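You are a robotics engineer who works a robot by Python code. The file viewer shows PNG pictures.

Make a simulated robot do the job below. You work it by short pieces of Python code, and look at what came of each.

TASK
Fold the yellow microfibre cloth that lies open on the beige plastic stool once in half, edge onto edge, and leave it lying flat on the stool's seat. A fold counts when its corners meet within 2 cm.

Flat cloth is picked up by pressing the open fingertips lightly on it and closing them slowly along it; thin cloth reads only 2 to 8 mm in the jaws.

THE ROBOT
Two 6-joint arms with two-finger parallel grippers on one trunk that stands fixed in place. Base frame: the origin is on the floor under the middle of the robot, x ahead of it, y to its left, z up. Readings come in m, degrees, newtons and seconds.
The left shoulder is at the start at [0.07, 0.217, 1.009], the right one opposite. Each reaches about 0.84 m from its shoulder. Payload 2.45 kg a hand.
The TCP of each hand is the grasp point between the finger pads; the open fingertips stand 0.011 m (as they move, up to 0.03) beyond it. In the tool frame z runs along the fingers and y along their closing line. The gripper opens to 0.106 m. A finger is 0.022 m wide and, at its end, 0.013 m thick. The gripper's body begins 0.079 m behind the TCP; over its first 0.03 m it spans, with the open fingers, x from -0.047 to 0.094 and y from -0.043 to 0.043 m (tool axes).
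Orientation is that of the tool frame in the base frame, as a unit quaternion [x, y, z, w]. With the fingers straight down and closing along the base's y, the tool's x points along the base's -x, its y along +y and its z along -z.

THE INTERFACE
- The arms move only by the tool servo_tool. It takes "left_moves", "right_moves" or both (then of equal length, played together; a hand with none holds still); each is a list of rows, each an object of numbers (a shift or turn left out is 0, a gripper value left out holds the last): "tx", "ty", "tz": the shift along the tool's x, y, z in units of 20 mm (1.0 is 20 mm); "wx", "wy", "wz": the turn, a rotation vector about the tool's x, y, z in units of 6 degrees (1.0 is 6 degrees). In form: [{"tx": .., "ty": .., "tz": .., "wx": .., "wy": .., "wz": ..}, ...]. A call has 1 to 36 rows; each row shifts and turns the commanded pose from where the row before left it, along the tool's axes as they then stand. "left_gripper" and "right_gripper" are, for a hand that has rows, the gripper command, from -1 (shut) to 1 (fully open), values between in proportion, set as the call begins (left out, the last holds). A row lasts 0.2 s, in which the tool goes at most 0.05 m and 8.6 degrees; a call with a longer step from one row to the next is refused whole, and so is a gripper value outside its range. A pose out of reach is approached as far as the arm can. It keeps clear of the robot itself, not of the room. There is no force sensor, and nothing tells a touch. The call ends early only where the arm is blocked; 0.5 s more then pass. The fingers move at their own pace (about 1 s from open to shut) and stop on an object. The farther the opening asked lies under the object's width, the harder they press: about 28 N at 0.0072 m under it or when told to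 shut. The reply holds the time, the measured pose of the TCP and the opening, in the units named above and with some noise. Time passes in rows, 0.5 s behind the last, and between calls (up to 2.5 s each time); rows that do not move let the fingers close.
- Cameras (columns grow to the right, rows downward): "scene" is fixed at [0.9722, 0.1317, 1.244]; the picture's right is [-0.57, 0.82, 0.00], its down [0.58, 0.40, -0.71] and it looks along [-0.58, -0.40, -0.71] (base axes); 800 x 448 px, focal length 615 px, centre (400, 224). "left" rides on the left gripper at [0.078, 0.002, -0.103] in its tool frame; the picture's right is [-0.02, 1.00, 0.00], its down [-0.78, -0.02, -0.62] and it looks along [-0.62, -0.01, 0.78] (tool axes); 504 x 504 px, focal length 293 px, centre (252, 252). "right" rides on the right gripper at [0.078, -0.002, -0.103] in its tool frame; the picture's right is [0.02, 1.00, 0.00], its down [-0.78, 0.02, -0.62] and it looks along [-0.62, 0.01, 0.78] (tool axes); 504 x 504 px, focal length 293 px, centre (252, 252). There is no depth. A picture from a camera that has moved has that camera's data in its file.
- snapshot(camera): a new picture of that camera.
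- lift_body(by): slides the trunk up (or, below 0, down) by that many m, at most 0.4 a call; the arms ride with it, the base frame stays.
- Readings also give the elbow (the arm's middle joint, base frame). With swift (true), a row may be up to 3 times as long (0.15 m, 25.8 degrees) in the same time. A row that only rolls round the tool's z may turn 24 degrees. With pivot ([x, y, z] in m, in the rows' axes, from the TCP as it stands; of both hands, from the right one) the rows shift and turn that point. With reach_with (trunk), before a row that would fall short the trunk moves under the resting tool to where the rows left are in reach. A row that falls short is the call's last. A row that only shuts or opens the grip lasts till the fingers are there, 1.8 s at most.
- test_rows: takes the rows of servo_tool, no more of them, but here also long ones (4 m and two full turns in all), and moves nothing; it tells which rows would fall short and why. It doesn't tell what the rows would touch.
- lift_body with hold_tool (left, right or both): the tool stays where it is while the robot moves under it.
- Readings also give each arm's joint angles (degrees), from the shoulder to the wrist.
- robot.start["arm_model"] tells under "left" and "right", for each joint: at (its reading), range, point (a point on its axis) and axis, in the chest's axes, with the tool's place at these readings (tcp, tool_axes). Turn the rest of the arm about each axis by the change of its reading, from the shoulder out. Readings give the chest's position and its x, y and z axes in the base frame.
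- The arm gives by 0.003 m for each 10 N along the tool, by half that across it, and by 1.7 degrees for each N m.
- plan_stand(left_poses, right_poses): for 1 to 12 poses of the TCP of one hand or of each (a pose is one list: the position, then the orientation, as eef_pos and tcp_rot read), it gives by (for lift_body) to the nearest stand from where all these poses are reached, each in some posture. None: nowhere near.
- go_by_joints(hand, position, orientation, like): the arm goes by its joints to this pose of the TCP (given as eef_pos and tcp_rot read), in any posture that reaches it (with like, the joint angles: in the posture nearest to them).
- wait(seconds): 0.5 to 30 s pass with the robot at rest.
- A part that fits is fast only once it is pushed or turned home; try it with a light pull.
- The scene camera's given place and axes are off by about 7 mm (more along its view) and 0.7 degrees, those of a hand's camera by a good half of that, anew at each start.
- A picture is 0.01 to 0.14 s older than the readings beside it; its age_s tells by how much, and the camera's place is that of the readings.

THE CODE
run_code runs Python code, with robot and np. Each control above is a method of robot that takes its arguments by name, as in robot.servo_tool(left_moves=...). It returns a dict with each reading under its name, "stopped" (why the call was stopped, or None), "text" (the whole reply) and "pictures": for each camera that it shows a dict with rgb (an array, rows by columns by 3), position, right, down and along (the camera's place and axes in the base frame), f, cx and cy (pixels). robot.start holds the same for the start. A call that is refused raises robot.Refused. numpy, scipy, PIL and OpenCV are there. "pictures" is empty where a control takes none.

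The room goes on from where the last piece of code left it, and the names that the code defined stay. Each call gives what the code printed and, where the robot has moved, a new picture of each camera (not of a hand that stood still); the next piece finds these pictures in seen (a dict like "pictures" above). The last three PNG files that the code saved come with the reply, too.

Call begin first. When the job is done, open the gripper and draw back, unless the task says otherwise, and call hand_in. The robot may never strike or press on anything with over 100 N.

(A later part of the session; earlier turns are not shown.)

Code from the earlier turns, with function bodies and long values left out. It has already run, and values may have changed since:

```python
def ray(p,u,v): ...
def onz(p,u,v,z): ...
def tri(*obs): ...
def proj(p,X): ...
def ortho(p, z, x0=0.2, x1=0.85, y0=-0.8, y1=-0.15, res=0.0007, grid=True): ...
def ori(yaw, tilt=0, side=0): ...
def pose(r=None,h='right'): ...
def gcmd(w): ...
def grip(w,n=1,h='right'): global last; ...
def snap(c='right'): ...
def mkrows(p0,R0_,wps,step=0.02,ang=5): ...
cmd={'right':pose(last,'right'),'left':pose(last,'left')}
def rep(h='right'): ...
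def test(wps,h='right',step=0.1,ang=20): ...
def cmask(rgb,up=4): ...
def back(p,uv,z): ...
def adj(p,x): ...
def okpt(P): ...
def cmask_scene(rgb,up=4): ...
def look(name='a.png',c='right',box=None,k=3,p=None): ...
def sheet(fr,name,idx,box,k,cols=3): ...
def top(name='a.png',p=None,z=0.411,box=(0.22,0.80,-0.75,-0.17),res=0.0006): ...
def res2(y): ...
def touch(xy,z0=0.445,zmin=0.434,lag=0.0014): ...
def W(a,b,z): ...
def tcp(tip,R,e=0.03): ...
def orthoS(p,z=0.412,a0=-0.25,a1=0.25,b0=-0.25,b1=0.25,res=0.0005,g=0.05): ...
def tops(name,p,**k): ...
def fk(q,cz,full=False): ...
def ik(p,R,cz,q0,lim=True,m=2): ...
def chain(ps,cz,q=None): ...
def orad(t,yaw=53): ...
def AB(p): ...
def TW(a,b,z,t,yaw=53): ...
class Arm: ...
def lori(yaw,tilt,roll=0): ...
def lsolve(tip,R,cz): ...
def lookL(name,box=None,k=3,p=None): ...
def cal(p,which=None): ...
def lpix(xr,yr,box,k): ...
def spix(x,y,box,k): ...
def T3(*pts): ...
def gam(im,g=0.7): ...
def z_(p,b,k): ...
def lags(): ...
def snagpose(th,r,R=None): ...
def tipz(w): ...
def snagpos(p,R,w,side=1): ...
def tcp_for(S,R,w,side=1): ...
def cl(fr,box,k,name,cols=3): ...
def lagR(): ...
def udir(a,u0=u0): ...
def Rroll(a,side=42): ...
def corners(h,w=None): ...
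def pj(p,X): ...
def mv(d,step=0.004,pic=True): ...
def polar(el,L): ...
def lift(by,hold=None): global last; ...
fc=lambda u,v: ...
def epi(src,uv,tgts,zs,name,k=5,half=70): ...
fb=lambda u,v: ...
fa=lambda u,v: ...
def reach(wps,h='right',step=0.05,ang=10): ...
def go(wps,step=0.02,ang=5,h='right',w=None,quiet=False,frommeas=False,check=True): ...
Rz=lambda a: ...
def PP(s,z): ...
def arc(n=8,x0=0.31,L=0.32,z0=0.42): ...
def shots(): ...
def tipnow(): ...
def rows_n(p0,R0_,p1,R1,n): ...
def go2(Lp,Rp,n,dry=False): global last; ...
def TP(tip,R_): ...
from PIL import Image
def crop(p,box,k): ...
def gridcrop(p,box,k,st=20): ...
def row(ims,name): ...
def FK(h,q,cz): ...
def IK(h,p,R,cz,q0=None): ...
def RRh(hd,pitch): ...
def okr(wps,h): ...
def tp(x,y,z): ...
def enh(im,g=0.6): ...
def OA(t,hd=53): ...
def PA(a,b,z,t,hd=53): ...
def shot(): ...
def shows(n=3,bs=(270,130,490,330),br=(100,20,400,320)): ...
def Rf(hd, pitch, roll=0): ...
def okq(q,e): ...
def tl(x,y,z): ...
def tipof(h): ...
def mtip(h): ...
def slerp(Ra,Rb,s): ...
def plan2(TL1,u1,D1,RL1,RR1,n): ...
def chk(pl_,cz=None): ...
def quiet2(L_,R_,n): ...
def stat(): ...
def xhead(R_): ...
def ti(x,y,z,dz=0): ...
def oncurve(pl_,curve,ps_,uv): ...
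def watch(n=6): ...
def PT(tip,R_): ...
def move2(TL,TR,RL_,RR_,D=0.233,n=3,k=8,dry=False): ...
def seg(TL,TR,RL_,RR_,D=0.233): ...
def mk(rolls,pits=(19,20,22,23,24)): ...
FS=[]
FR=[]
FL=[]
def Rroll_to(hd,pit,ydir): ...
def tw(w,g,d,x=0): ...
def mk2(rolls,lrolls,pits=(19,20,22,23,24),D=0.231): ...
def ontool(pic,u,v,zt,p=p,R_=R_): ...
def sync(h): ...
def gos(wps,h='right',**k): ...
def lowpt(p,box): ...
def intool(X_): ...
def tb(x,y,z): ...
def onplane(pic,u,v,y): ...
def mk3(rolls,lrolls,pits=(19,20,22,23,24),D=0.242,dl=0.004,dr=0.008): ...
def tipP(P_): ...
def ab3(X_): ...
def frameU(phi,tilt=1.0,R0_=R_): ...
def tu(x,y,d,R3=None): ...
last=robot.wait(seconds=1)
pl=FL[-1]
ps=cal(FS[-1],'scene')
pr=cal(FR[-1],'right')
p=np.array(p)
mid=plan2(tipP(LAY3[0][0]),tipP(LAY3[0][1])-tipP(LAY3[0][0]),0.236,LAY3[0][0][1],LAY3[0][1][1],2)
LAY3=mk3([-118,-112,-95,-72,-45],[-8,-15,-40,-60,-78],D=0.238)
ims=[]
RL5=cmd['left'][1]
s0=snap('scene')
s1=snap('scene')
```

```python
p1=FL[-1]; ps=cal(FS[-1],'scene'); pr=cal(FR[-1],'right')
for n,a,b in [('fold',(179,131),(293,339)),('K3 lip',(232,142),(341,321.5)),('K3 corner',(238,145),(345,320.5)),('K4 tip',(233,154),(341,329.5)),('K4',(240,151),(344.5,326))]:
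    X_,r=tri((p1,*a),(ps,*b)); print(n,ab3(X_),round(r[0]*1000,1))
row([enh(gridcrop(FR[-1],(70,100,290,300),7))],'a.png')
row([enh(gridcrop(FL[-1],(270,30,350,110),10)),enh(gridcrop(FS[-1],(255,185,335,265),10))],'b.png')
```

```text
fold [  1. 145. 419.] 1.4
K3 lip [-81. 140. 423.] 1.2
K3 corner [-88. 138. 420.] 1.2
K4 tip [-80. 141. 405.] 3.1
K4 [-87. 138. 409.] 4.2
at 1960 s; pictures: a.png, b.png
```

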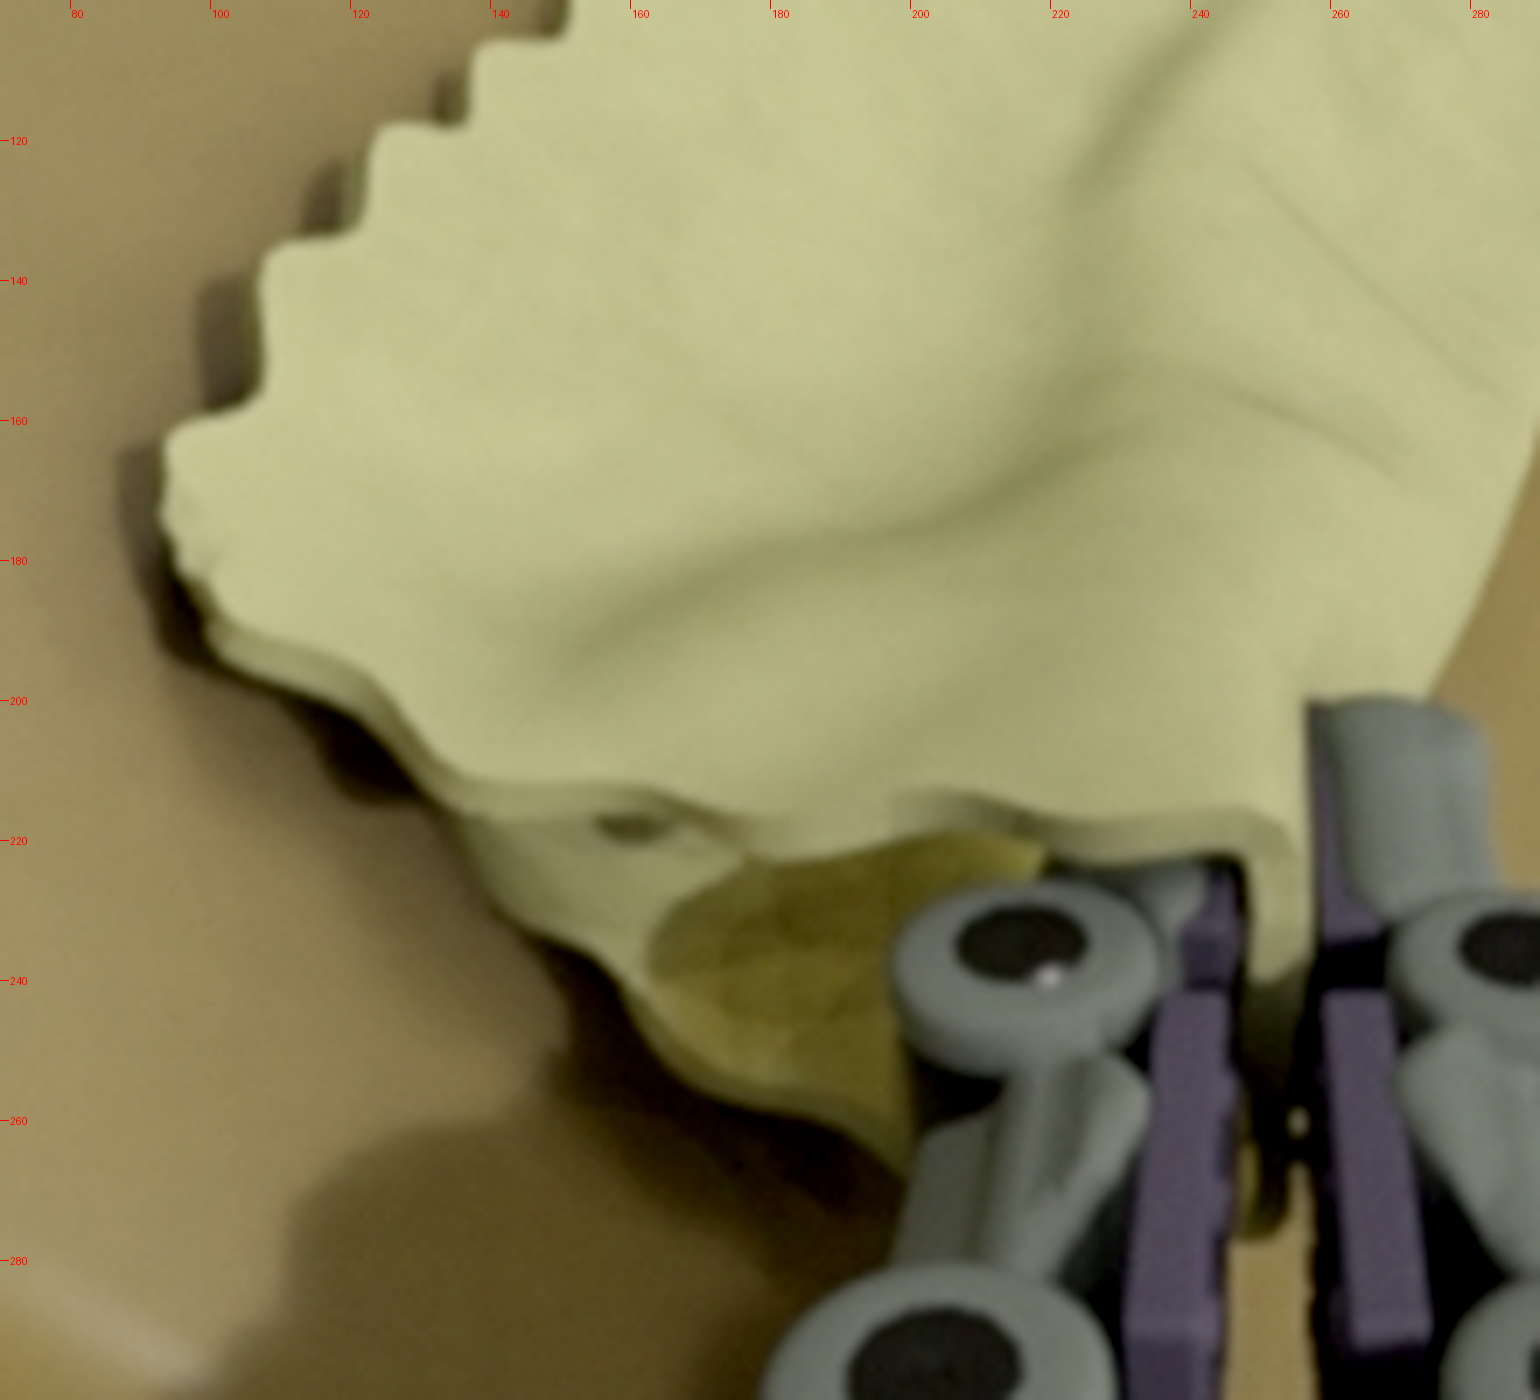

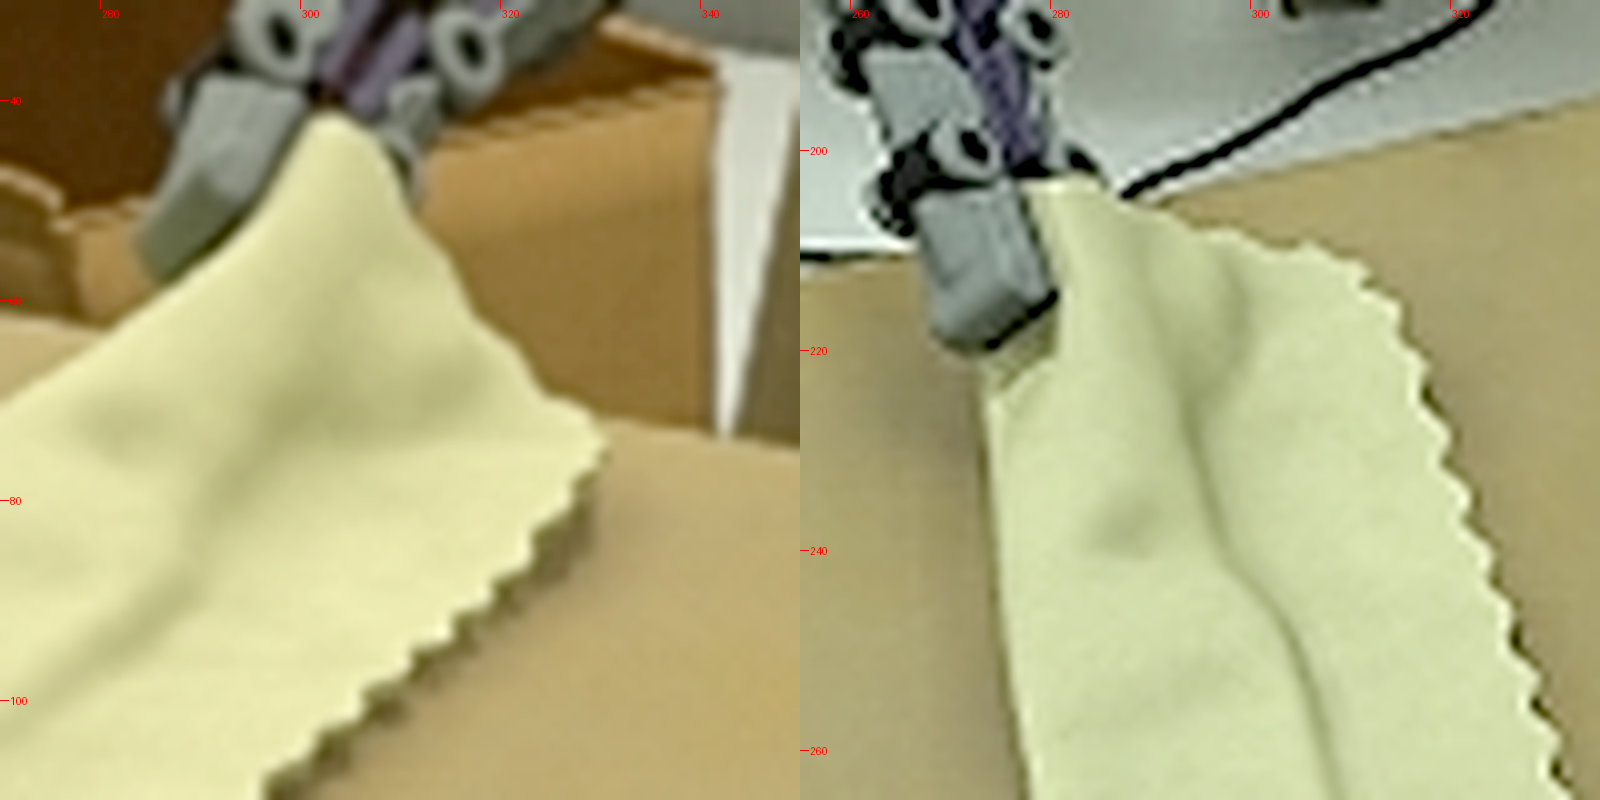

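```python
for n,uv in [('top 9',(103,192)),('top corner',(96,180)),('top side tip',(94,163)),('top 27',(137,214)),('top side 2',(108,136)),('top side3',(124,118))]:
    print(n,[ab3(onz(pr,*uv,z)) for z in (0.418,0.425)])
for n,uv in [('bot 45',(168,254)),('bot notch',(156,238)),('bot 27',(143,229)),('bot notch',(133,215))]:
    print(n,[ab3(onz(pr,*uv,z)) for z in (0.413,0.419)])
print(ab3(np.array(pr['position'])))
for n,a,b in [('K2 side tip',(94,163),(315,216)),('K2 corner',(97,181),(311,211.5)),('9 tip',(103,192),(306,209.5))]:
    X_,r=tri((pr,*a),(ps,*b)); print(n,ab3(X_),round(r[0]*1000,1))
```

```text
top 9 [array([ -85., -140.,  418.]), array([ -85., -144.,  425.])]
top corner [array([ -89., -137.,  418.]), array([ -89., -142.,  425.])]
top side tip [array([ -94., -132.,  418.]), array([ -93., -137.,  425.])]
top 27 [array([ -70., -138.,  418.]), array([ -71., -143.,  425.])]
top side 2 [array([ -98., -116.,  418.]), array([ -97., -122.,  425.])]
top side3 [array([ -99., -102.,  418.]), array([ -98., -109.,  425.])]
bot 45 [array([ -49., -142.,  413.]), array([ -50., -146.,  419.])]
bot notch [array([ -57., -139.,  413.]), array([ -58., -143.,  419.])]
bot 27 [array([ -64., -140.,  413.]), array([ -65., -143.,  419.])]
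bot notch [array([ -70., -137.,  413.]), array([ -71., -141.,  419.])]
[ -80. -211.  529.]
K2 side tip [ -98. -127.  412.] 2.7
K2 corner [ -92. -137.  417.] 3.1
9 tip [ -86. -142.  421.] 1.1
at 1960 s; pictures: none, as the robot has not moved
```

```python
sync('right'); Rr=cmd['right'][1]; t0=mtip('right')
hd=np.array([np.cos(np.radians(55)),np.sin(np.radians(55)),0]); la=np.array([hd[1],-hd[0],0])
gos([PT(t0+np.array([0,0,-0.0045])+la*0.003,Rr)],step=0.002); print(mtip('right'))
pa=snap('right')
grip(0.008,1,'right'); last=robot.wait(seconds=0.5); print(last['right_gripper_width'])
pb=snap('right'); t1=tipof('right')
gos([PT(t1-hd*0.012,Rr)],step=0.004); pc_=snap('right'); sc_=snap('scene')
row([enh(gridcrop(q_,(70,100,300,310),3)) for q_ in (pa,pb,pc_)],'a.png')
row([enh(gridcrop(sc_,(250,180,370,350),5))],'b.png')
```

```text
[ 0.4154 -0.5301  0.4363]
0.0091
at 1964 s; pictures: scene, right, b.png
```

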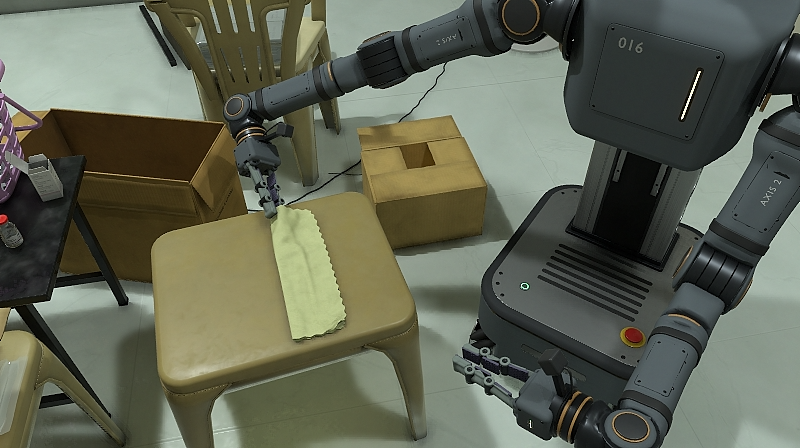

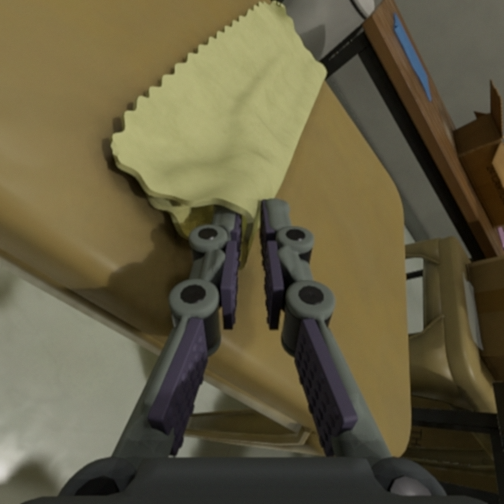

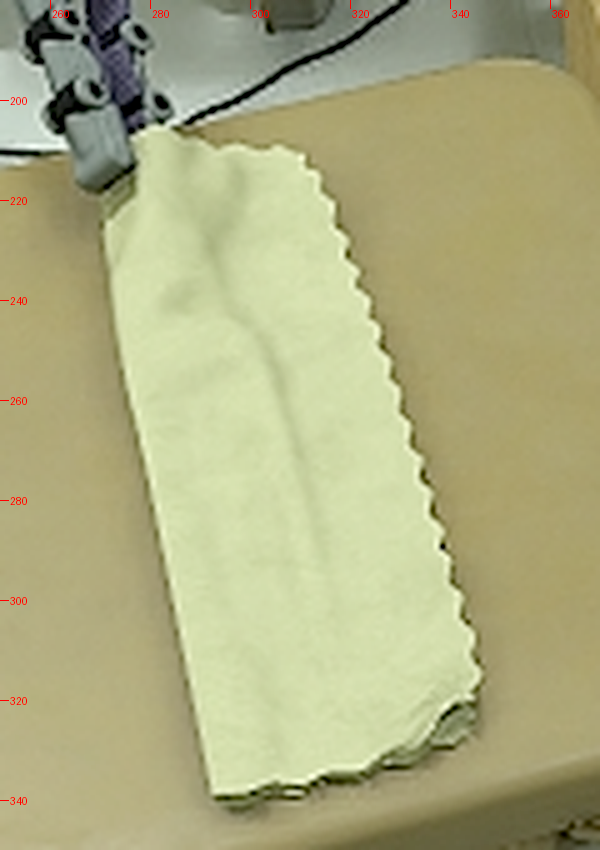

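```python
gos([PT(t1-hd*0.04,Rr)],step=0.005); print(mtip('right'),AB(mtip('right')))
last=robot.wait(seconds=1); shot()
row([enh(gridcrop(FR[-1],(110,70,310,240),7))],'a.png')
row([enh(gridcrop(FS[-1],(250,180,370,350),5)),enh(gridcrop(FL[-1],(240,30,350,120),9))],'b.png')
```

```text
Traceback (most recent call last):
  File "code293", line 1, in <module>
    gos([PT(t1-hd*0.04,Rr)],step=0.005); print(mtip('right'),AB(mtip('right')))
    ~~~^^^^^^^^^^^^^^^^^^^^^^^^^^^^^^^^
  File "code260", line 5, in gos
    try: go([wp_],h=h,quiet=True,**k)
         ~~^^^^^^^^^^^^^^^^^^^^^^^^^^
  File "code99", line 11, in go
    if 'every row is in reach' not in t: raise RuntimeError(t)
                                         ^^^^^^^^^^^^^^^^^^^^^
RuntimeError: right hand would fall short: row 4, 5, 6 (row 4: the arm is stretched; short by 0.003 m and 0.0 degrees; the last pose is in reach with the trunk moved by -0.05 m; with reach_with the robot looks for a place from which the rows are in reach)
at 1964 s; pictures: scene
```

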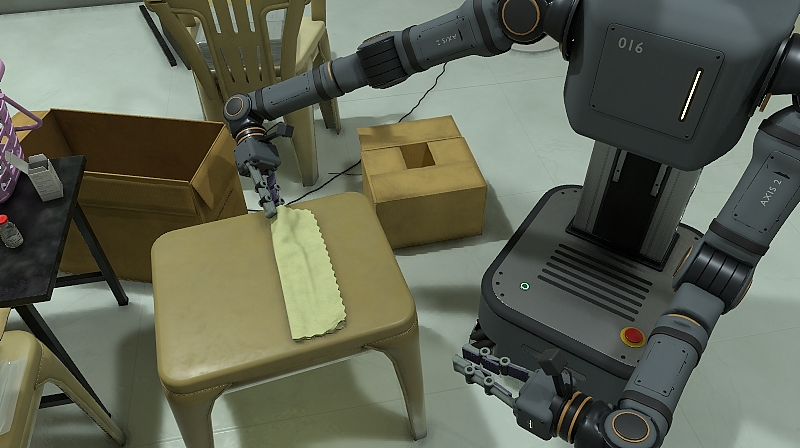

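```python
gos([PT((0.52,-0.04,0.54),Rf(-95,10,0))],h='left')
lift(-0.04,'right'); sync('left'); sync('right'); print(mtip('right'),t1)
Rr=cmd['right'][1]
gos([PT(t1-hd*0.04,Rr)],step=0.005); print(mtip('right'),AB(mtip('right')))
last=robot.wait(seconds=1); shot()
row([enh(gridcrop(FR[-1],(110,70,310,240),7))],'a.png')
row([enh(gridcrop(FS[-1],(250,180,370,350),5)),enh(gridcrop(FL[-1],(240,30,350,120),9))],'b.png')
```

```text
lifted -0.04149999999999998 None
left pos [ 0.5209 -0.01    0.505 ] err [-1.6749  0.5682  1.2906] rot err [ 0.  -0.2 -0.2] w 0.0121 J [24.1, -2.1, 0.0, 78.4, 79.2, -96.7, 101.2] elb [0.22, 0.2045, 0.5043] chest 0.7619 stop None
right pos [ 0.3906 -0.5625  0.4462] err [-0.6745  0.1506  0.5   ] rot err [-0.   0.2  0.2] w 0.0091 J [-5.2, 66.9, 0.0, 42.3, 144.1, -93.0, 21.5] elb [0.0887, -0.4905, 0.6432] chest 0.7619 stop None
[ 0.4065 -0.5395  0.4354] [ 0.4142 -0.5299  0.4349]
[ 0.3907 -0.5628  0.4339] [-0.0264 -0.1549]
at 1969 s; pictures: scene, right, left, a.png, b.png
```

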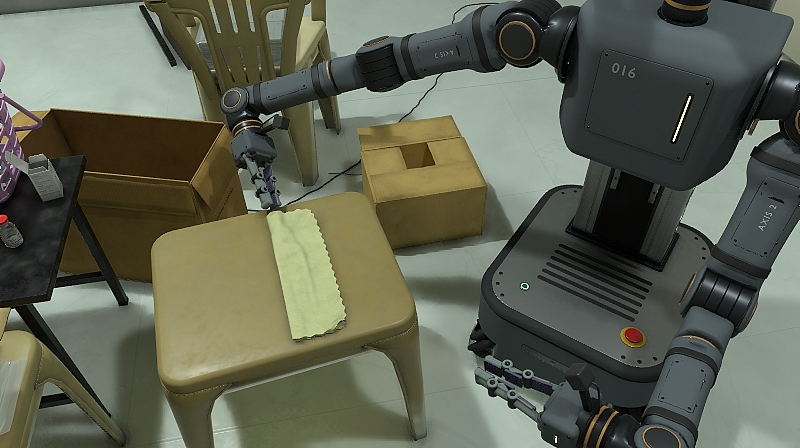

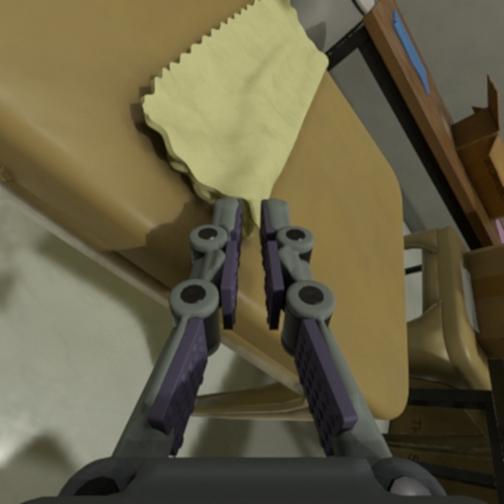

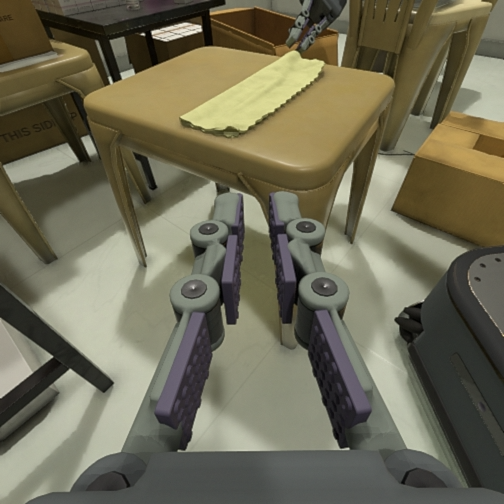

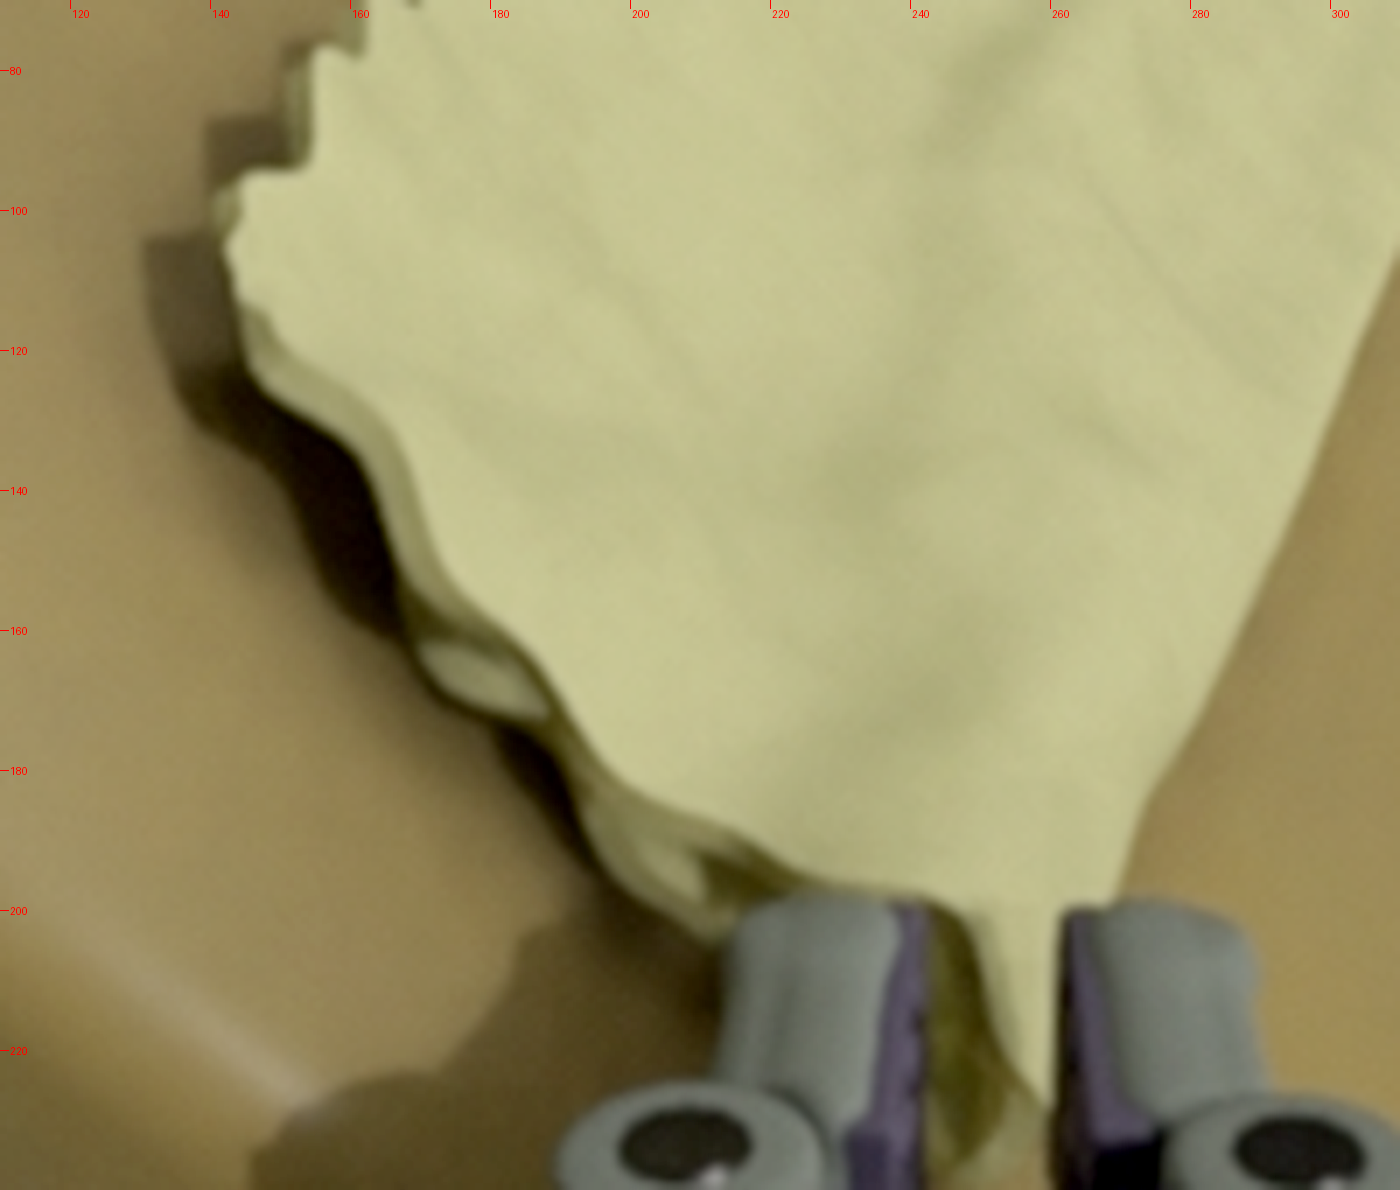

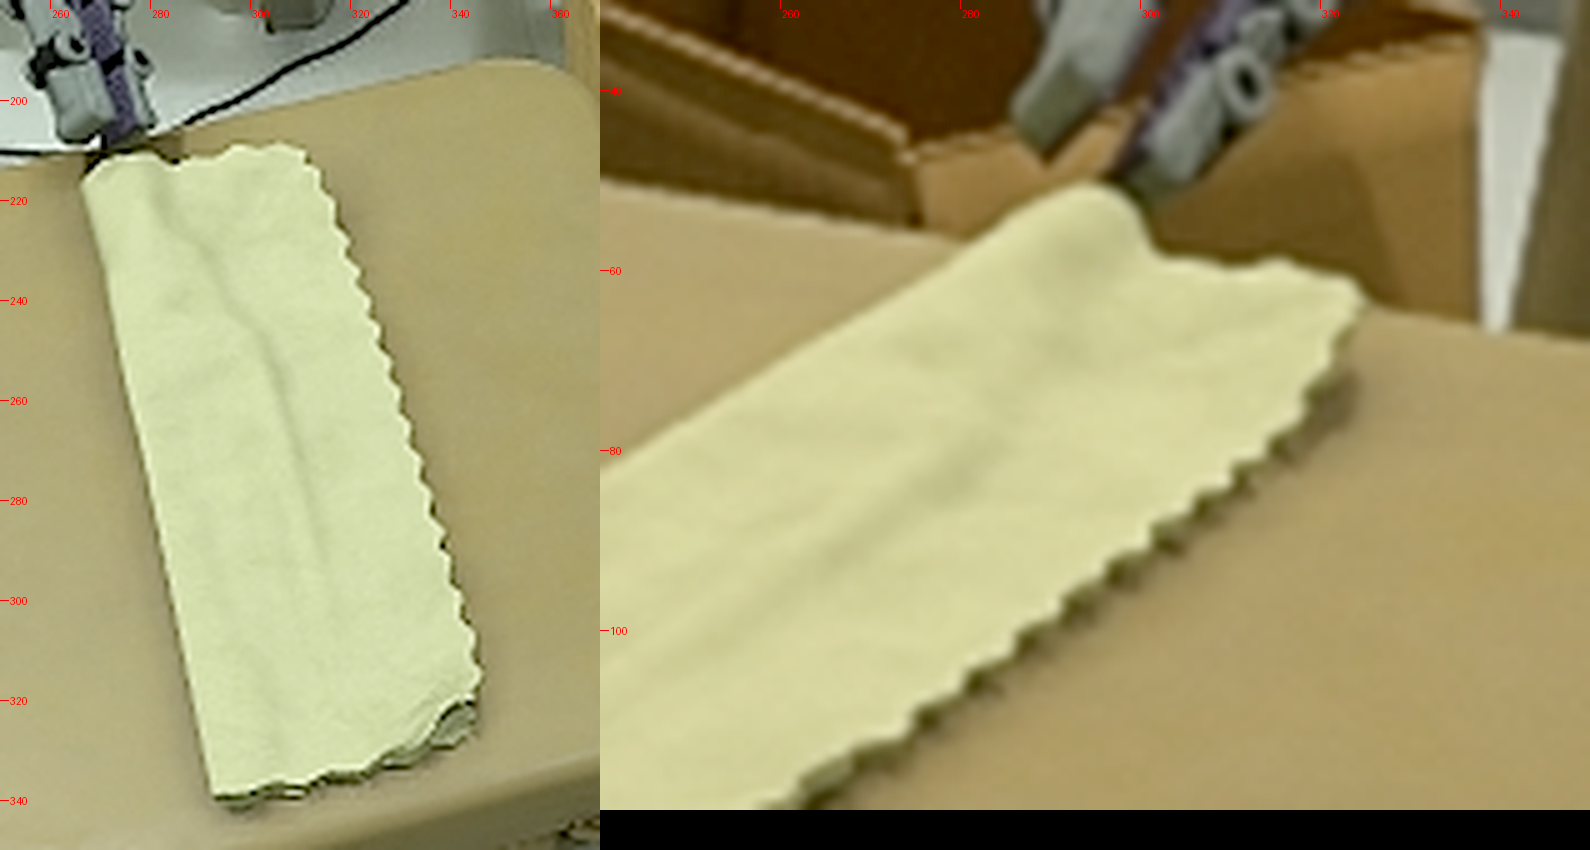

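```python
cands=[PT(W(-0.035,-0.172,0.446),Rf(50,14,-88)),PT(W(-0.04,-0.175,0.446),Rf(42,12,-88)),PT(W(-0.05,-0.175,0.446),Rf(55,16,-88))]
for c_ in cands:
    for cz in (0.762,0.72):
        q,e,_=IK('right',*c_,cz,np.array(last['right_joint angles'])); print(cz,okq(q,e),q.round(0))
    print(reach([c_],'right'))
```

```text
0.762 True [  -1.   65.    0.   28.  147. -102.  -25.]
0.72 False [-24.  76.   0.  42. 171. -95. -26.]
every row is in reach
0.762 False [-33.  73.   0.  47. 181. -87. -32.]
0.72 False [-62.  90.   0.  51. 213. -93. -43.]
right hand would fall short: row 4, 5 (row 4: joint 4 at its end (1 is at the shoulder); short by 0.005 m and 6.0 degrees; the last pose is in reach with the trunk moved by 0.05 m; with reach_with the robot looks for a place from which the rows are in reach)
0.762 True [   2.   65.    0.   26.  141. -107.  -27.]
0.72 False [-21.  76.   0.  41. 165. -99. -27.]
every row is in reach
at 1969 s; pictures: scene
```

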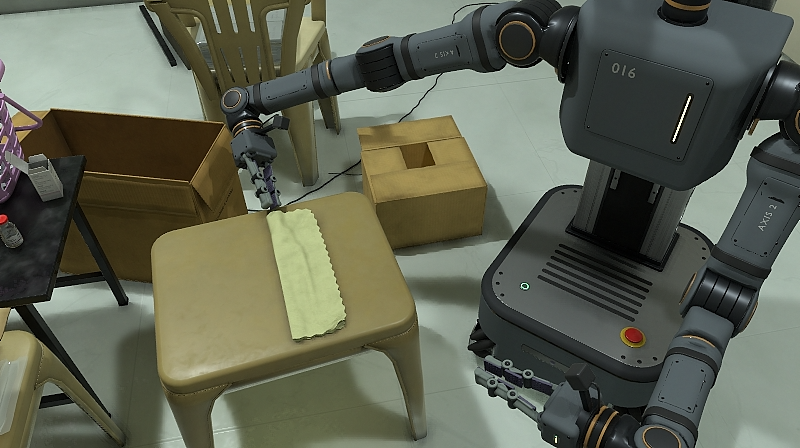

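```python
ps=cal(FS[-1],'scene'); pl=FL[-1]
row([enh(gridcrop(pl,(190,0,400,110),5)),gridcrop(FS[-1],(30,90,270,240),3)],'a.png')
for uv in [(225,122),(195,180),(243,157),(50,109),(213,213)]:
    print(uv,[onz(ps,*uv,z).round(2) for z in (0.2,0.3,0.4)],[pj(pl,onz(ps,*uv,z))[0].round(0) for z in (0.2,0.25,0.3,0.35,0.4)])
```

```text
(225, 122) [array([ 0.03, -1.13,  0.2 ]), array([ 0.12, -1.01,  0.3 ]), array([ 0.21, -0.89,  0.4 ])] [array([354.,  75.]), array([351.,  66.]), array([347.,  55.]), array([342.,  42.]), array([336.,  27.])]
(195, 180) [array([ 0.26, -1.  ,  0.2 ]), array([ 0.33, -0.9 ,  0.3 ]), array([ 0.39, -0.79,  0.4 ])] [array([302.,  91.]), array([296.,  81.]), array([290.,  70.]), array([283.,  57.]), array([274.,  41.])]
(243, 157) [array([ 0.12, -0.97,  0.2 ]), array([ 0.2 , -0.86,  0.3 ]), array([ 0.28, -0.76,  0.4 ])] [array([344.,  92.]), array([340.,  83.]), array([335.,  71.]), array([329.,  58.]), array([322.,  42.])]
(50, 109) [array([ 0.27, -1.62,  0.2 ]), array([ 0.34, -1.45,  0.3 ]), array([ 0.4 , -1.28,  0.4 ])] [array([273.,  43.]), array([269.,  35.]), array([264.,  26.]), array([258.,  16.]), array([252.,   4.])]
(213, 213) [array([ 0.32, -0.87,  0.2 ]), array([ 0.38, -0.78,  0.3 ]), array([ 0.44, -0.68,  0.4 ])] [array([291., 108.]), array([285.,  98.]), array([278.,  86.]), array([269.,  72.]), array([258.,  55.])]
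at 1969 s; pictures: a.png
```

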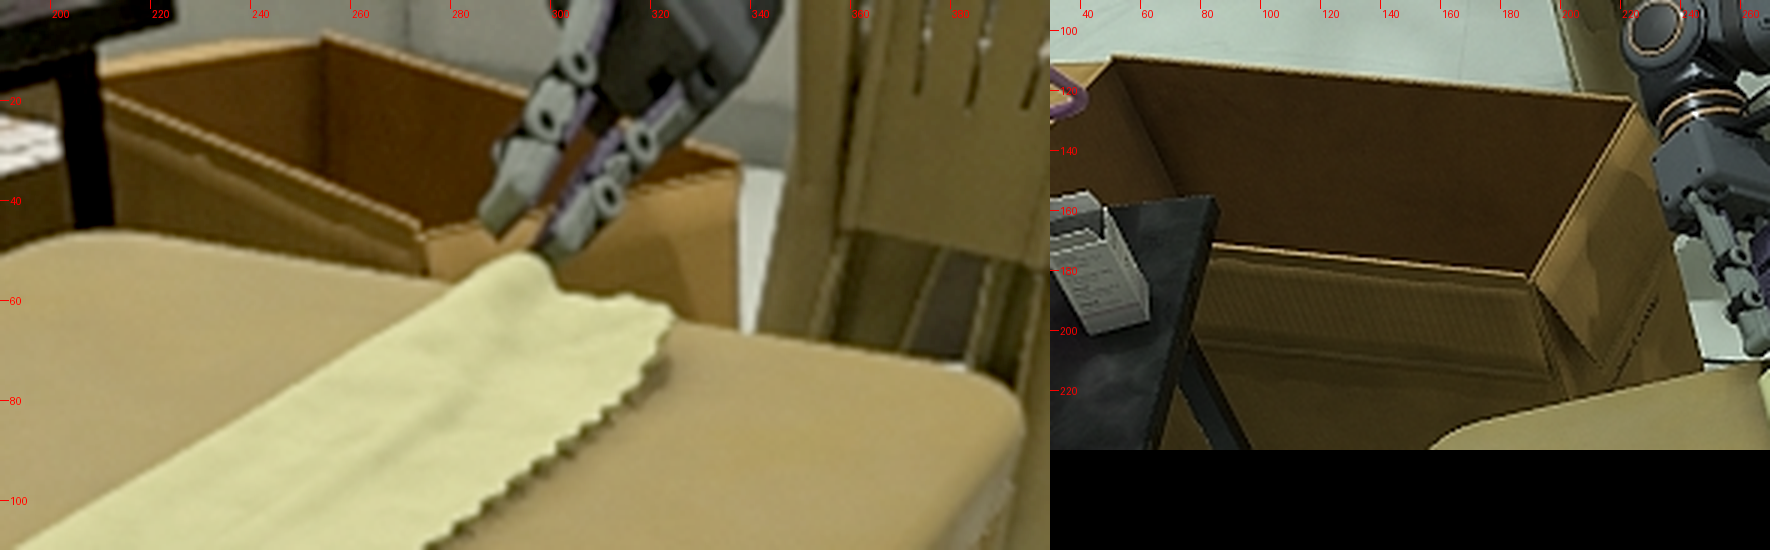

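```python
sync('right')
gos([PT(W(-0.03,-0.168,0.448),Rf(54,20,-50))],step=0.006)
gos([PT(W(-0.04,-0.172,0.446),Rf(53,15,-88))],step=0.006,ang=5); rep('right')
last=robot.wait(seconds=0.5); shot(); pr=cal(FR[-1],'right'); prb=pr
c=pj(pr,W(-0.06,-0.14,0.42))[0].astype(int); print(c)
im=enh(crop(FR[-1],(c[0]-50,c[1]-100,c[0]+60,c[1]+90),8)).rotate(90,expand=True)
row([im],'a.png')
```

```text
right pos [ 0.3524 -0.5911  0.4528] err [ 0.2969  0.3354 -0.9646] rot err [-0.1 -0.1  0. ] w 0.0091 J [0.9, 64.9, 0.0, 27.2, 143.9, -104.7, -26.3] elb [0.1039, -0.4863, 0.6384] chest 0.7619 stop None
[220 146]
at 1973 s; pictures: scene, right, a.png
```

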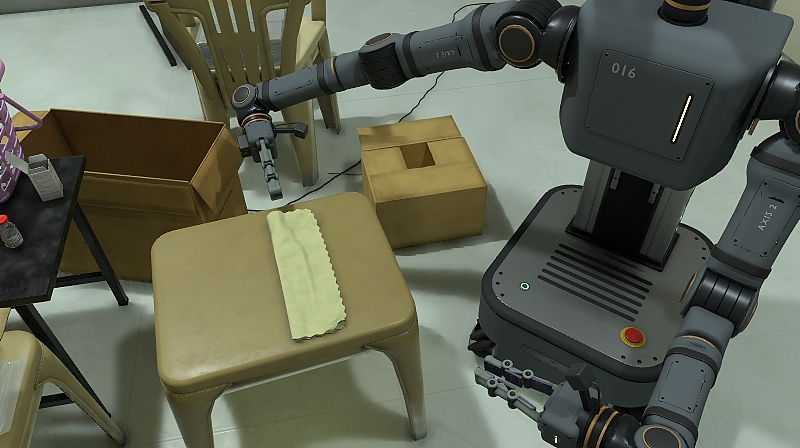

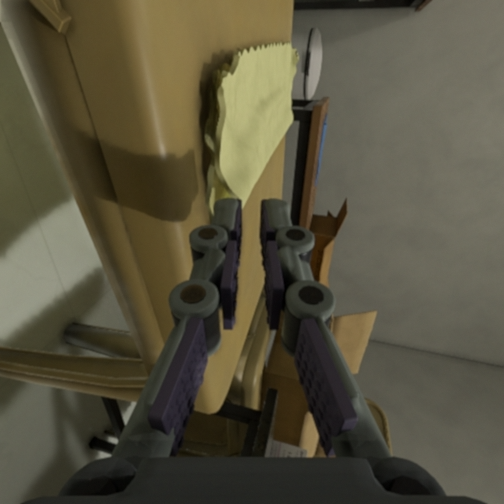

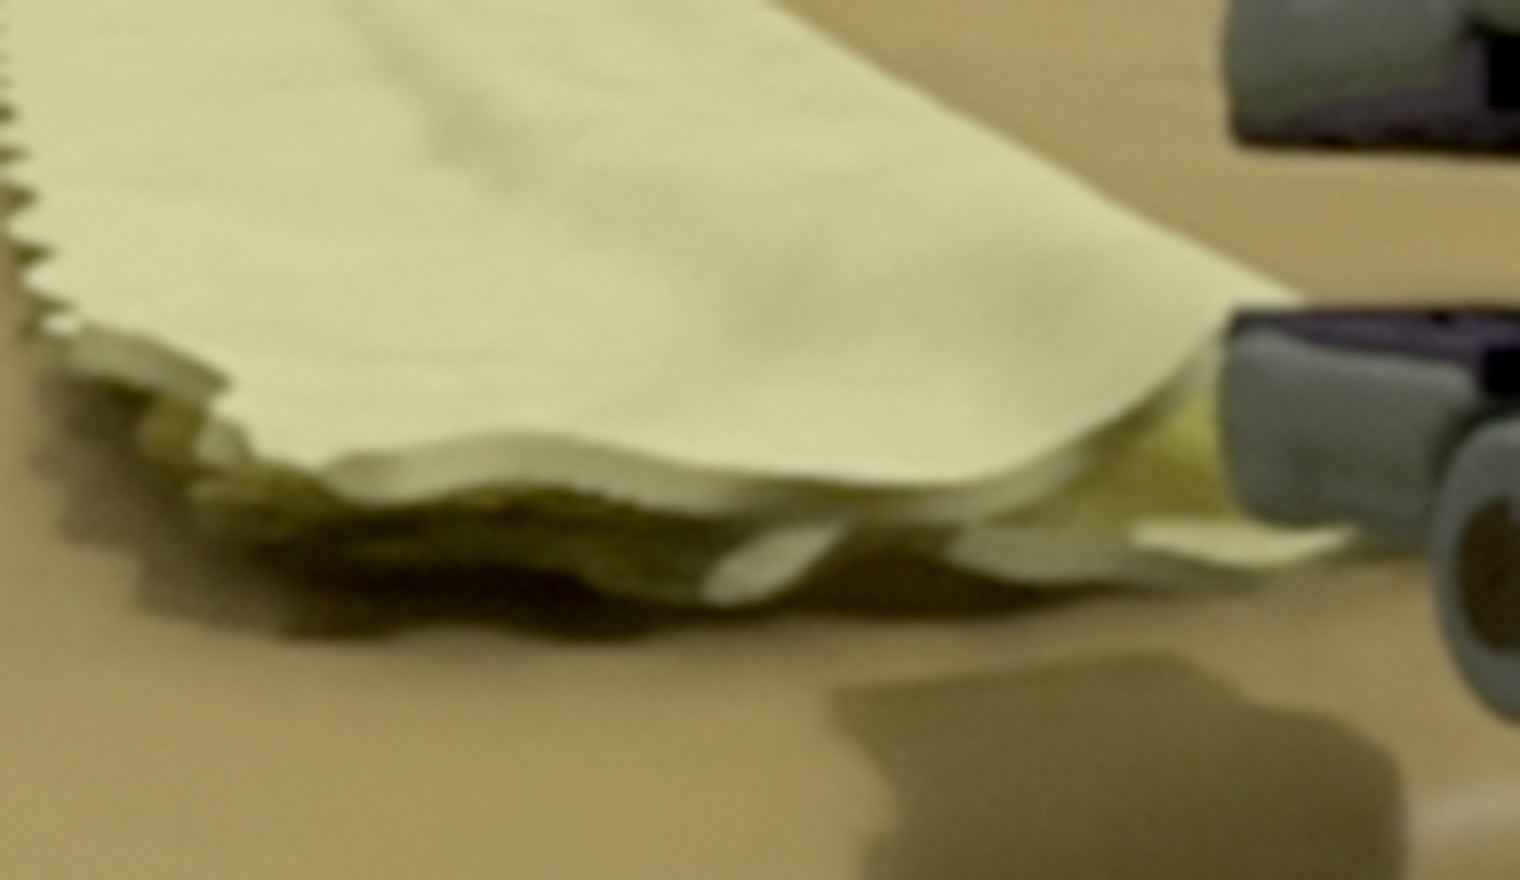

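```python
def avg(c,n=4):
    ps_=[snap(c) for _ in range(n)]; q=dict(ps_[-1]); q['rgb']=np.mean([x['rgb'].astype(float) for x in ps_],axis=0).astype(np.uint8); return q
def gam(p,g=0.55):
    q=dict(p); q['rgb']=(255*(p['rgb']/255.)**g).astype(np.uint8); return q
v1=avg('right')
c2=PT(W(-0.075,-0.178,0.438),Rf(53,12,-98))
print(reach([c2],'right'))
try:
    gos([c2],step=0.006); rep('right')
except Exception as e: print(e)
last=robot.wait(seconds=0.5); v2=avg('right')
ims=[]
for v in (v1,v2):
    c=pj(cal(v,'right'),W(-0.082,-0.135,0.418))[0].astype(int); print(c)
    ims.append(enh(gridcrop(gam(v),(c[0]-30,c[1]-40,c[0]+30,c[1]+50),12,10)))
row(ims,'a.png')
```

```text
every row is in reach
right pos [ 0.3193 -0.5757  0.4427] err [-1.0193 -0.2435 -1.5374] rot err [-0.2 -0.3 -0.4] w 0.0091 J [-19.9, 67.8, 0.0, 38.3, 163.1, -100.1, -41.6] elb [0.0589, -0.4933, 0.6459] chest 0.7619 stop None
[216  99]
[235 160]
at 1976 s; pictures: scene, right, a.png
```

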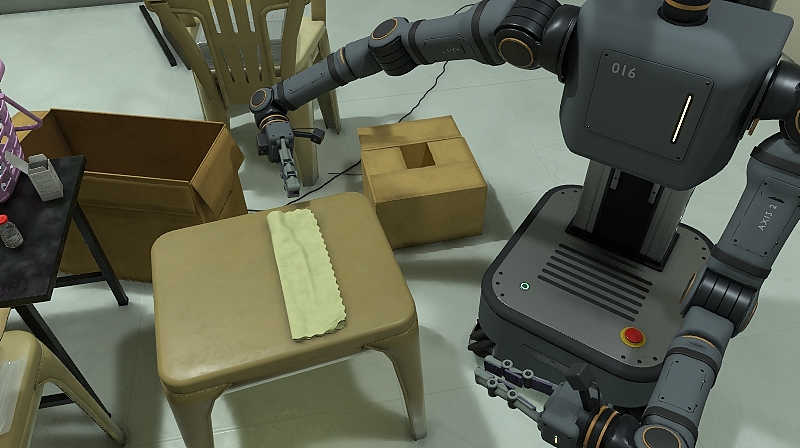

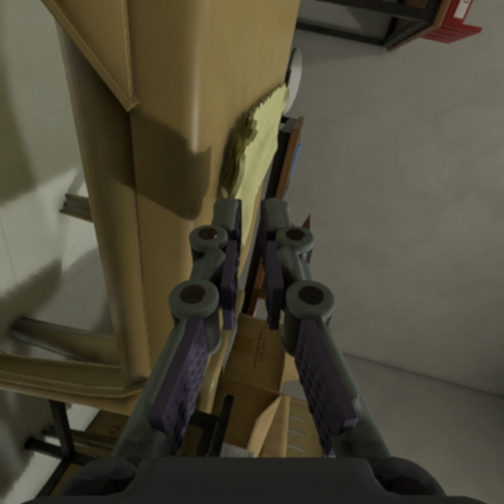

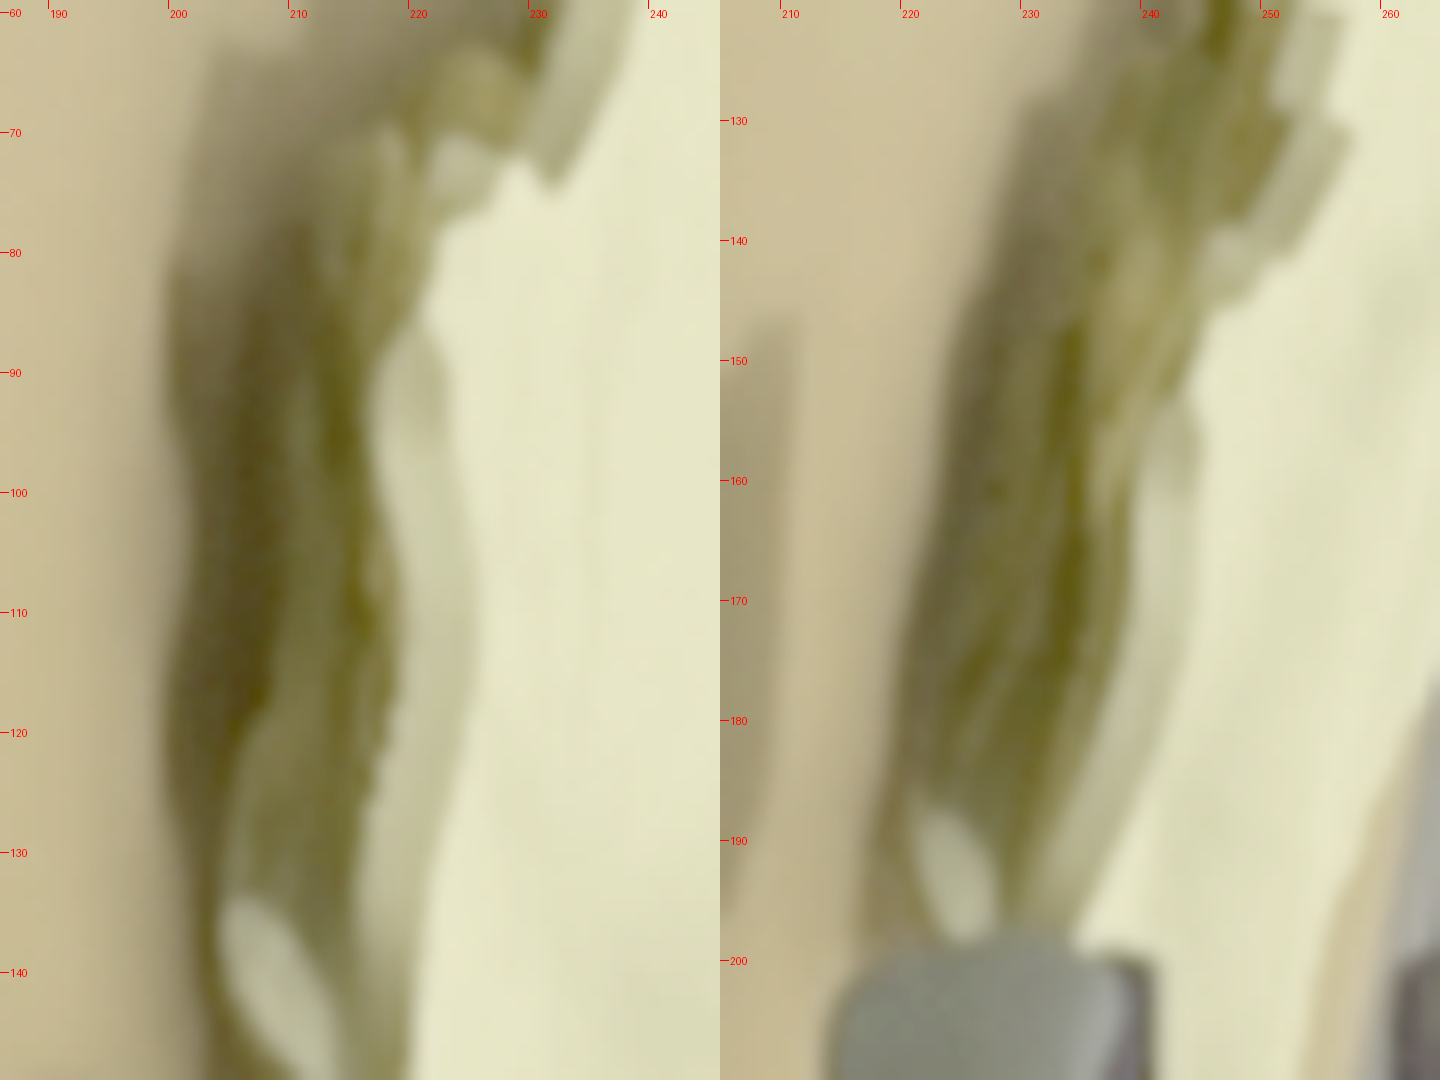

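```python
c1=cal(v1,'right'); c2_=cal(v2,'right')
for n,a,b in [('K2 tip9',(219,92),(241,158)),('K2 side tip',(225,73),(248,141)),('top side 2',(231,74),(256,132)),('bot27',(205,135),(222,187)),('bot side A',(218,70),(238,134)),('bot side A2',(213,72),(236,135)),('bot side B',(224,64),(243,124))]:
    X_,r=tri((c1,*a),(c2_,*b)); print(n,ab3(X_),round(r[0]*1000,1))
for z in (0.409,0.412):
    print(z,'v1',[tuple(ab3(onz(c1,*uv,z))[:2]) for uv in [(204,137),(205,128),(208,118),(209,100),(211,88),(212,76),(219,66)]])
    print(z,'v2',[tuple(ab3(onz(c2_,*uv,z))[:2]) for uv in [(221,186),(222,178),(225,168),(228,155),(231,147),(235,135),(237,127)]])
    print(z,'shadow v1',[tuple(ab3(onz(c1,*uv,z))[:2]) for uv in [(200,120),(200,85),(204,64)]])
    print(z,'shadow v2',[tuple(ab3(onz(c2_,*uv,z))[:2]) for uv in [(225,146),(231,128)]])
print(tri((c1,200,82),(c2_,225,146)),tri((c1,204,64),(c2_,231,128)))
```

```text
K2 tip9 [ -87. -142.  422.] 0.1
K2 side tip [ -93. -133.  423.] 0.4
top side 2 [ -93. -119.  423.] 2.9
bot27 [ -67. -142.  413.] 0.5
bot side A [ -93. -122.  415.] 0.1
bot side A2 [ -93. -126.  414.] 0.5
bot side B [ -95. -107.  414.] 0.6
0.409 v1 [(np.float64(-63.0), np.float64(-135.0)), (np.float64(-67.0), np.float64(-133.0)), (np.float64(-71.0), np.float64(-127.0)), (np.float64(-79.0), np.float64(-123.0)), (np.float64(-84.0), np.float64(-119.0)), (np.float64(-89.0), np.float64(-116.0)), (np.float64(-93.0), np.float64(-104.0))]
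0.409 v2 [(np.float64(-59.0), np.float64(-126.0)), (np.float64(-65.0), np.float64(-126.0)), (np.float64(-70.0), np.float64(-121.0)), (np.float64(-77.0), np.float64(-116.0)), (np.float64(-80.0), np.float64(-110.0)), (np.float64(-86.0), np.float64(-102.0)), (np.float64(-90.0), np.float64(-99.0))]
0.409 shadow v1 [(np.float64(-72.0), np.float64(-138.0)), (np.float64(-88.0), np.float64(-133.0)), (np.float64(-96.0), np.float64(-125.0))]
0.409 shadow v2 [(np.float64(-86.0), np.float64(-127.0)), (np.float64(-94.0), np.float64(-117.0))]
0.412 v1 [(np.float64(-65.0), np.float64(-142.0)), (np.float64(-69.0), np.float64(-140.0)), (np.float64(-73.0), np.float64(-134.0)), (np.float64(-81.0), np.float64(-131.0)), (np.float64(-85.0), np.float64(-126.0)), (np.float64(-90.0), np.float64(-123.0)), (np.float64(-94.0), np.float64(-112.0))]
0.412 v2 [(np.float64(-66.0), np.float64(-139.0)), (np.float64(-71.0), np.float64(-139.0)), (np.float64(-75.0), np.float64(-134.0)), (np.float64(-82.0), np.float64(-130.0)), (np.float64(-85.0), np.float64(-124.0)), (np.float64(-90.0), np.float64(-117.0)), (np.float64(-94.0), np.float64(-114.0))]
0.412 shadow v1 [(np.float64(-74.0), np.float64(-145.0)), (np.float64(-89.0), np.float64(-140.0)), (np.float64(-97.0), np.float64(-133.0))]
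0.412 shadow v2 [(np.float64(-90.0), np.float64(-140.0)), (np.float64(-98.0), np.float64(-130.0))]
(array([ 0.3496, -0.5117,  0.4117]), [np.float64(0.00014499120409138647), np.float64(0.00014499120409136075)]) (array([ 0.3499, -0.4999,  0.4112]), [np.float64(0.0008343802846229606), np.float64(0.000834380284622983)])
at 1976 s; pictures: none, as the robot has not moved
```

```python
arch2=[(238,134),(240,142),(239,152),(237,162),(236.5,172),(233,180),(226,187)]
for uv in [(218,72),(219,78),(219,84),(217,103),(217,110),(217.5,118),(215.5,126)]:
    r,X_,q=oncurve(c2_,arch2,c1,uv); print(uv,ab3(X_),round(r*1000,2),q.round(0))
def strong(v,box,k=14):
    a=v['rgb'][box[1]:box[3],box[0]:box[2]].astype(float)
    a=np.clip((a-15)/(110-15),0,1)**0.8*255
    return Image.fromarray(a.astype(np.uint8)).resize(((box[2]-box[0])*k,(box[3]-box[1])*k),Image.BICUBIC).rotate(90,expand=True)
A_=strong(v1,(196,55,240,150)); B_=strong(v2,(214,112,260,207))
o=Image.new('RGB',(A_.width,A_.height+B_.height)); o.paste(A_,(0,0)); o.paste(B_,(0,A_.height)); o.save('/tmp/a.png')
```

```text
(218, 72) [ -92. -125.  416.] 0.0 [239. 137.]
(219, 78) [ -91. -130.  418.] 0.04 [240. 143.]
(219, 84) [ -88. -132.  419.] 0.03 [239. 148.]
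(217, 103) [ -82. -141.  420.] 0.02 [237. 166.]
(217, 110) [ -79. -144.  421.] 0.04 [236. 172.]
(217.5, 118) [ -74. -140.  420.] 0.01 [234. 177.]
(215.5, 126) [ -70. -140.  418.] 0.02 [231. 182.]
at 1976 s; pictures: a.png
```

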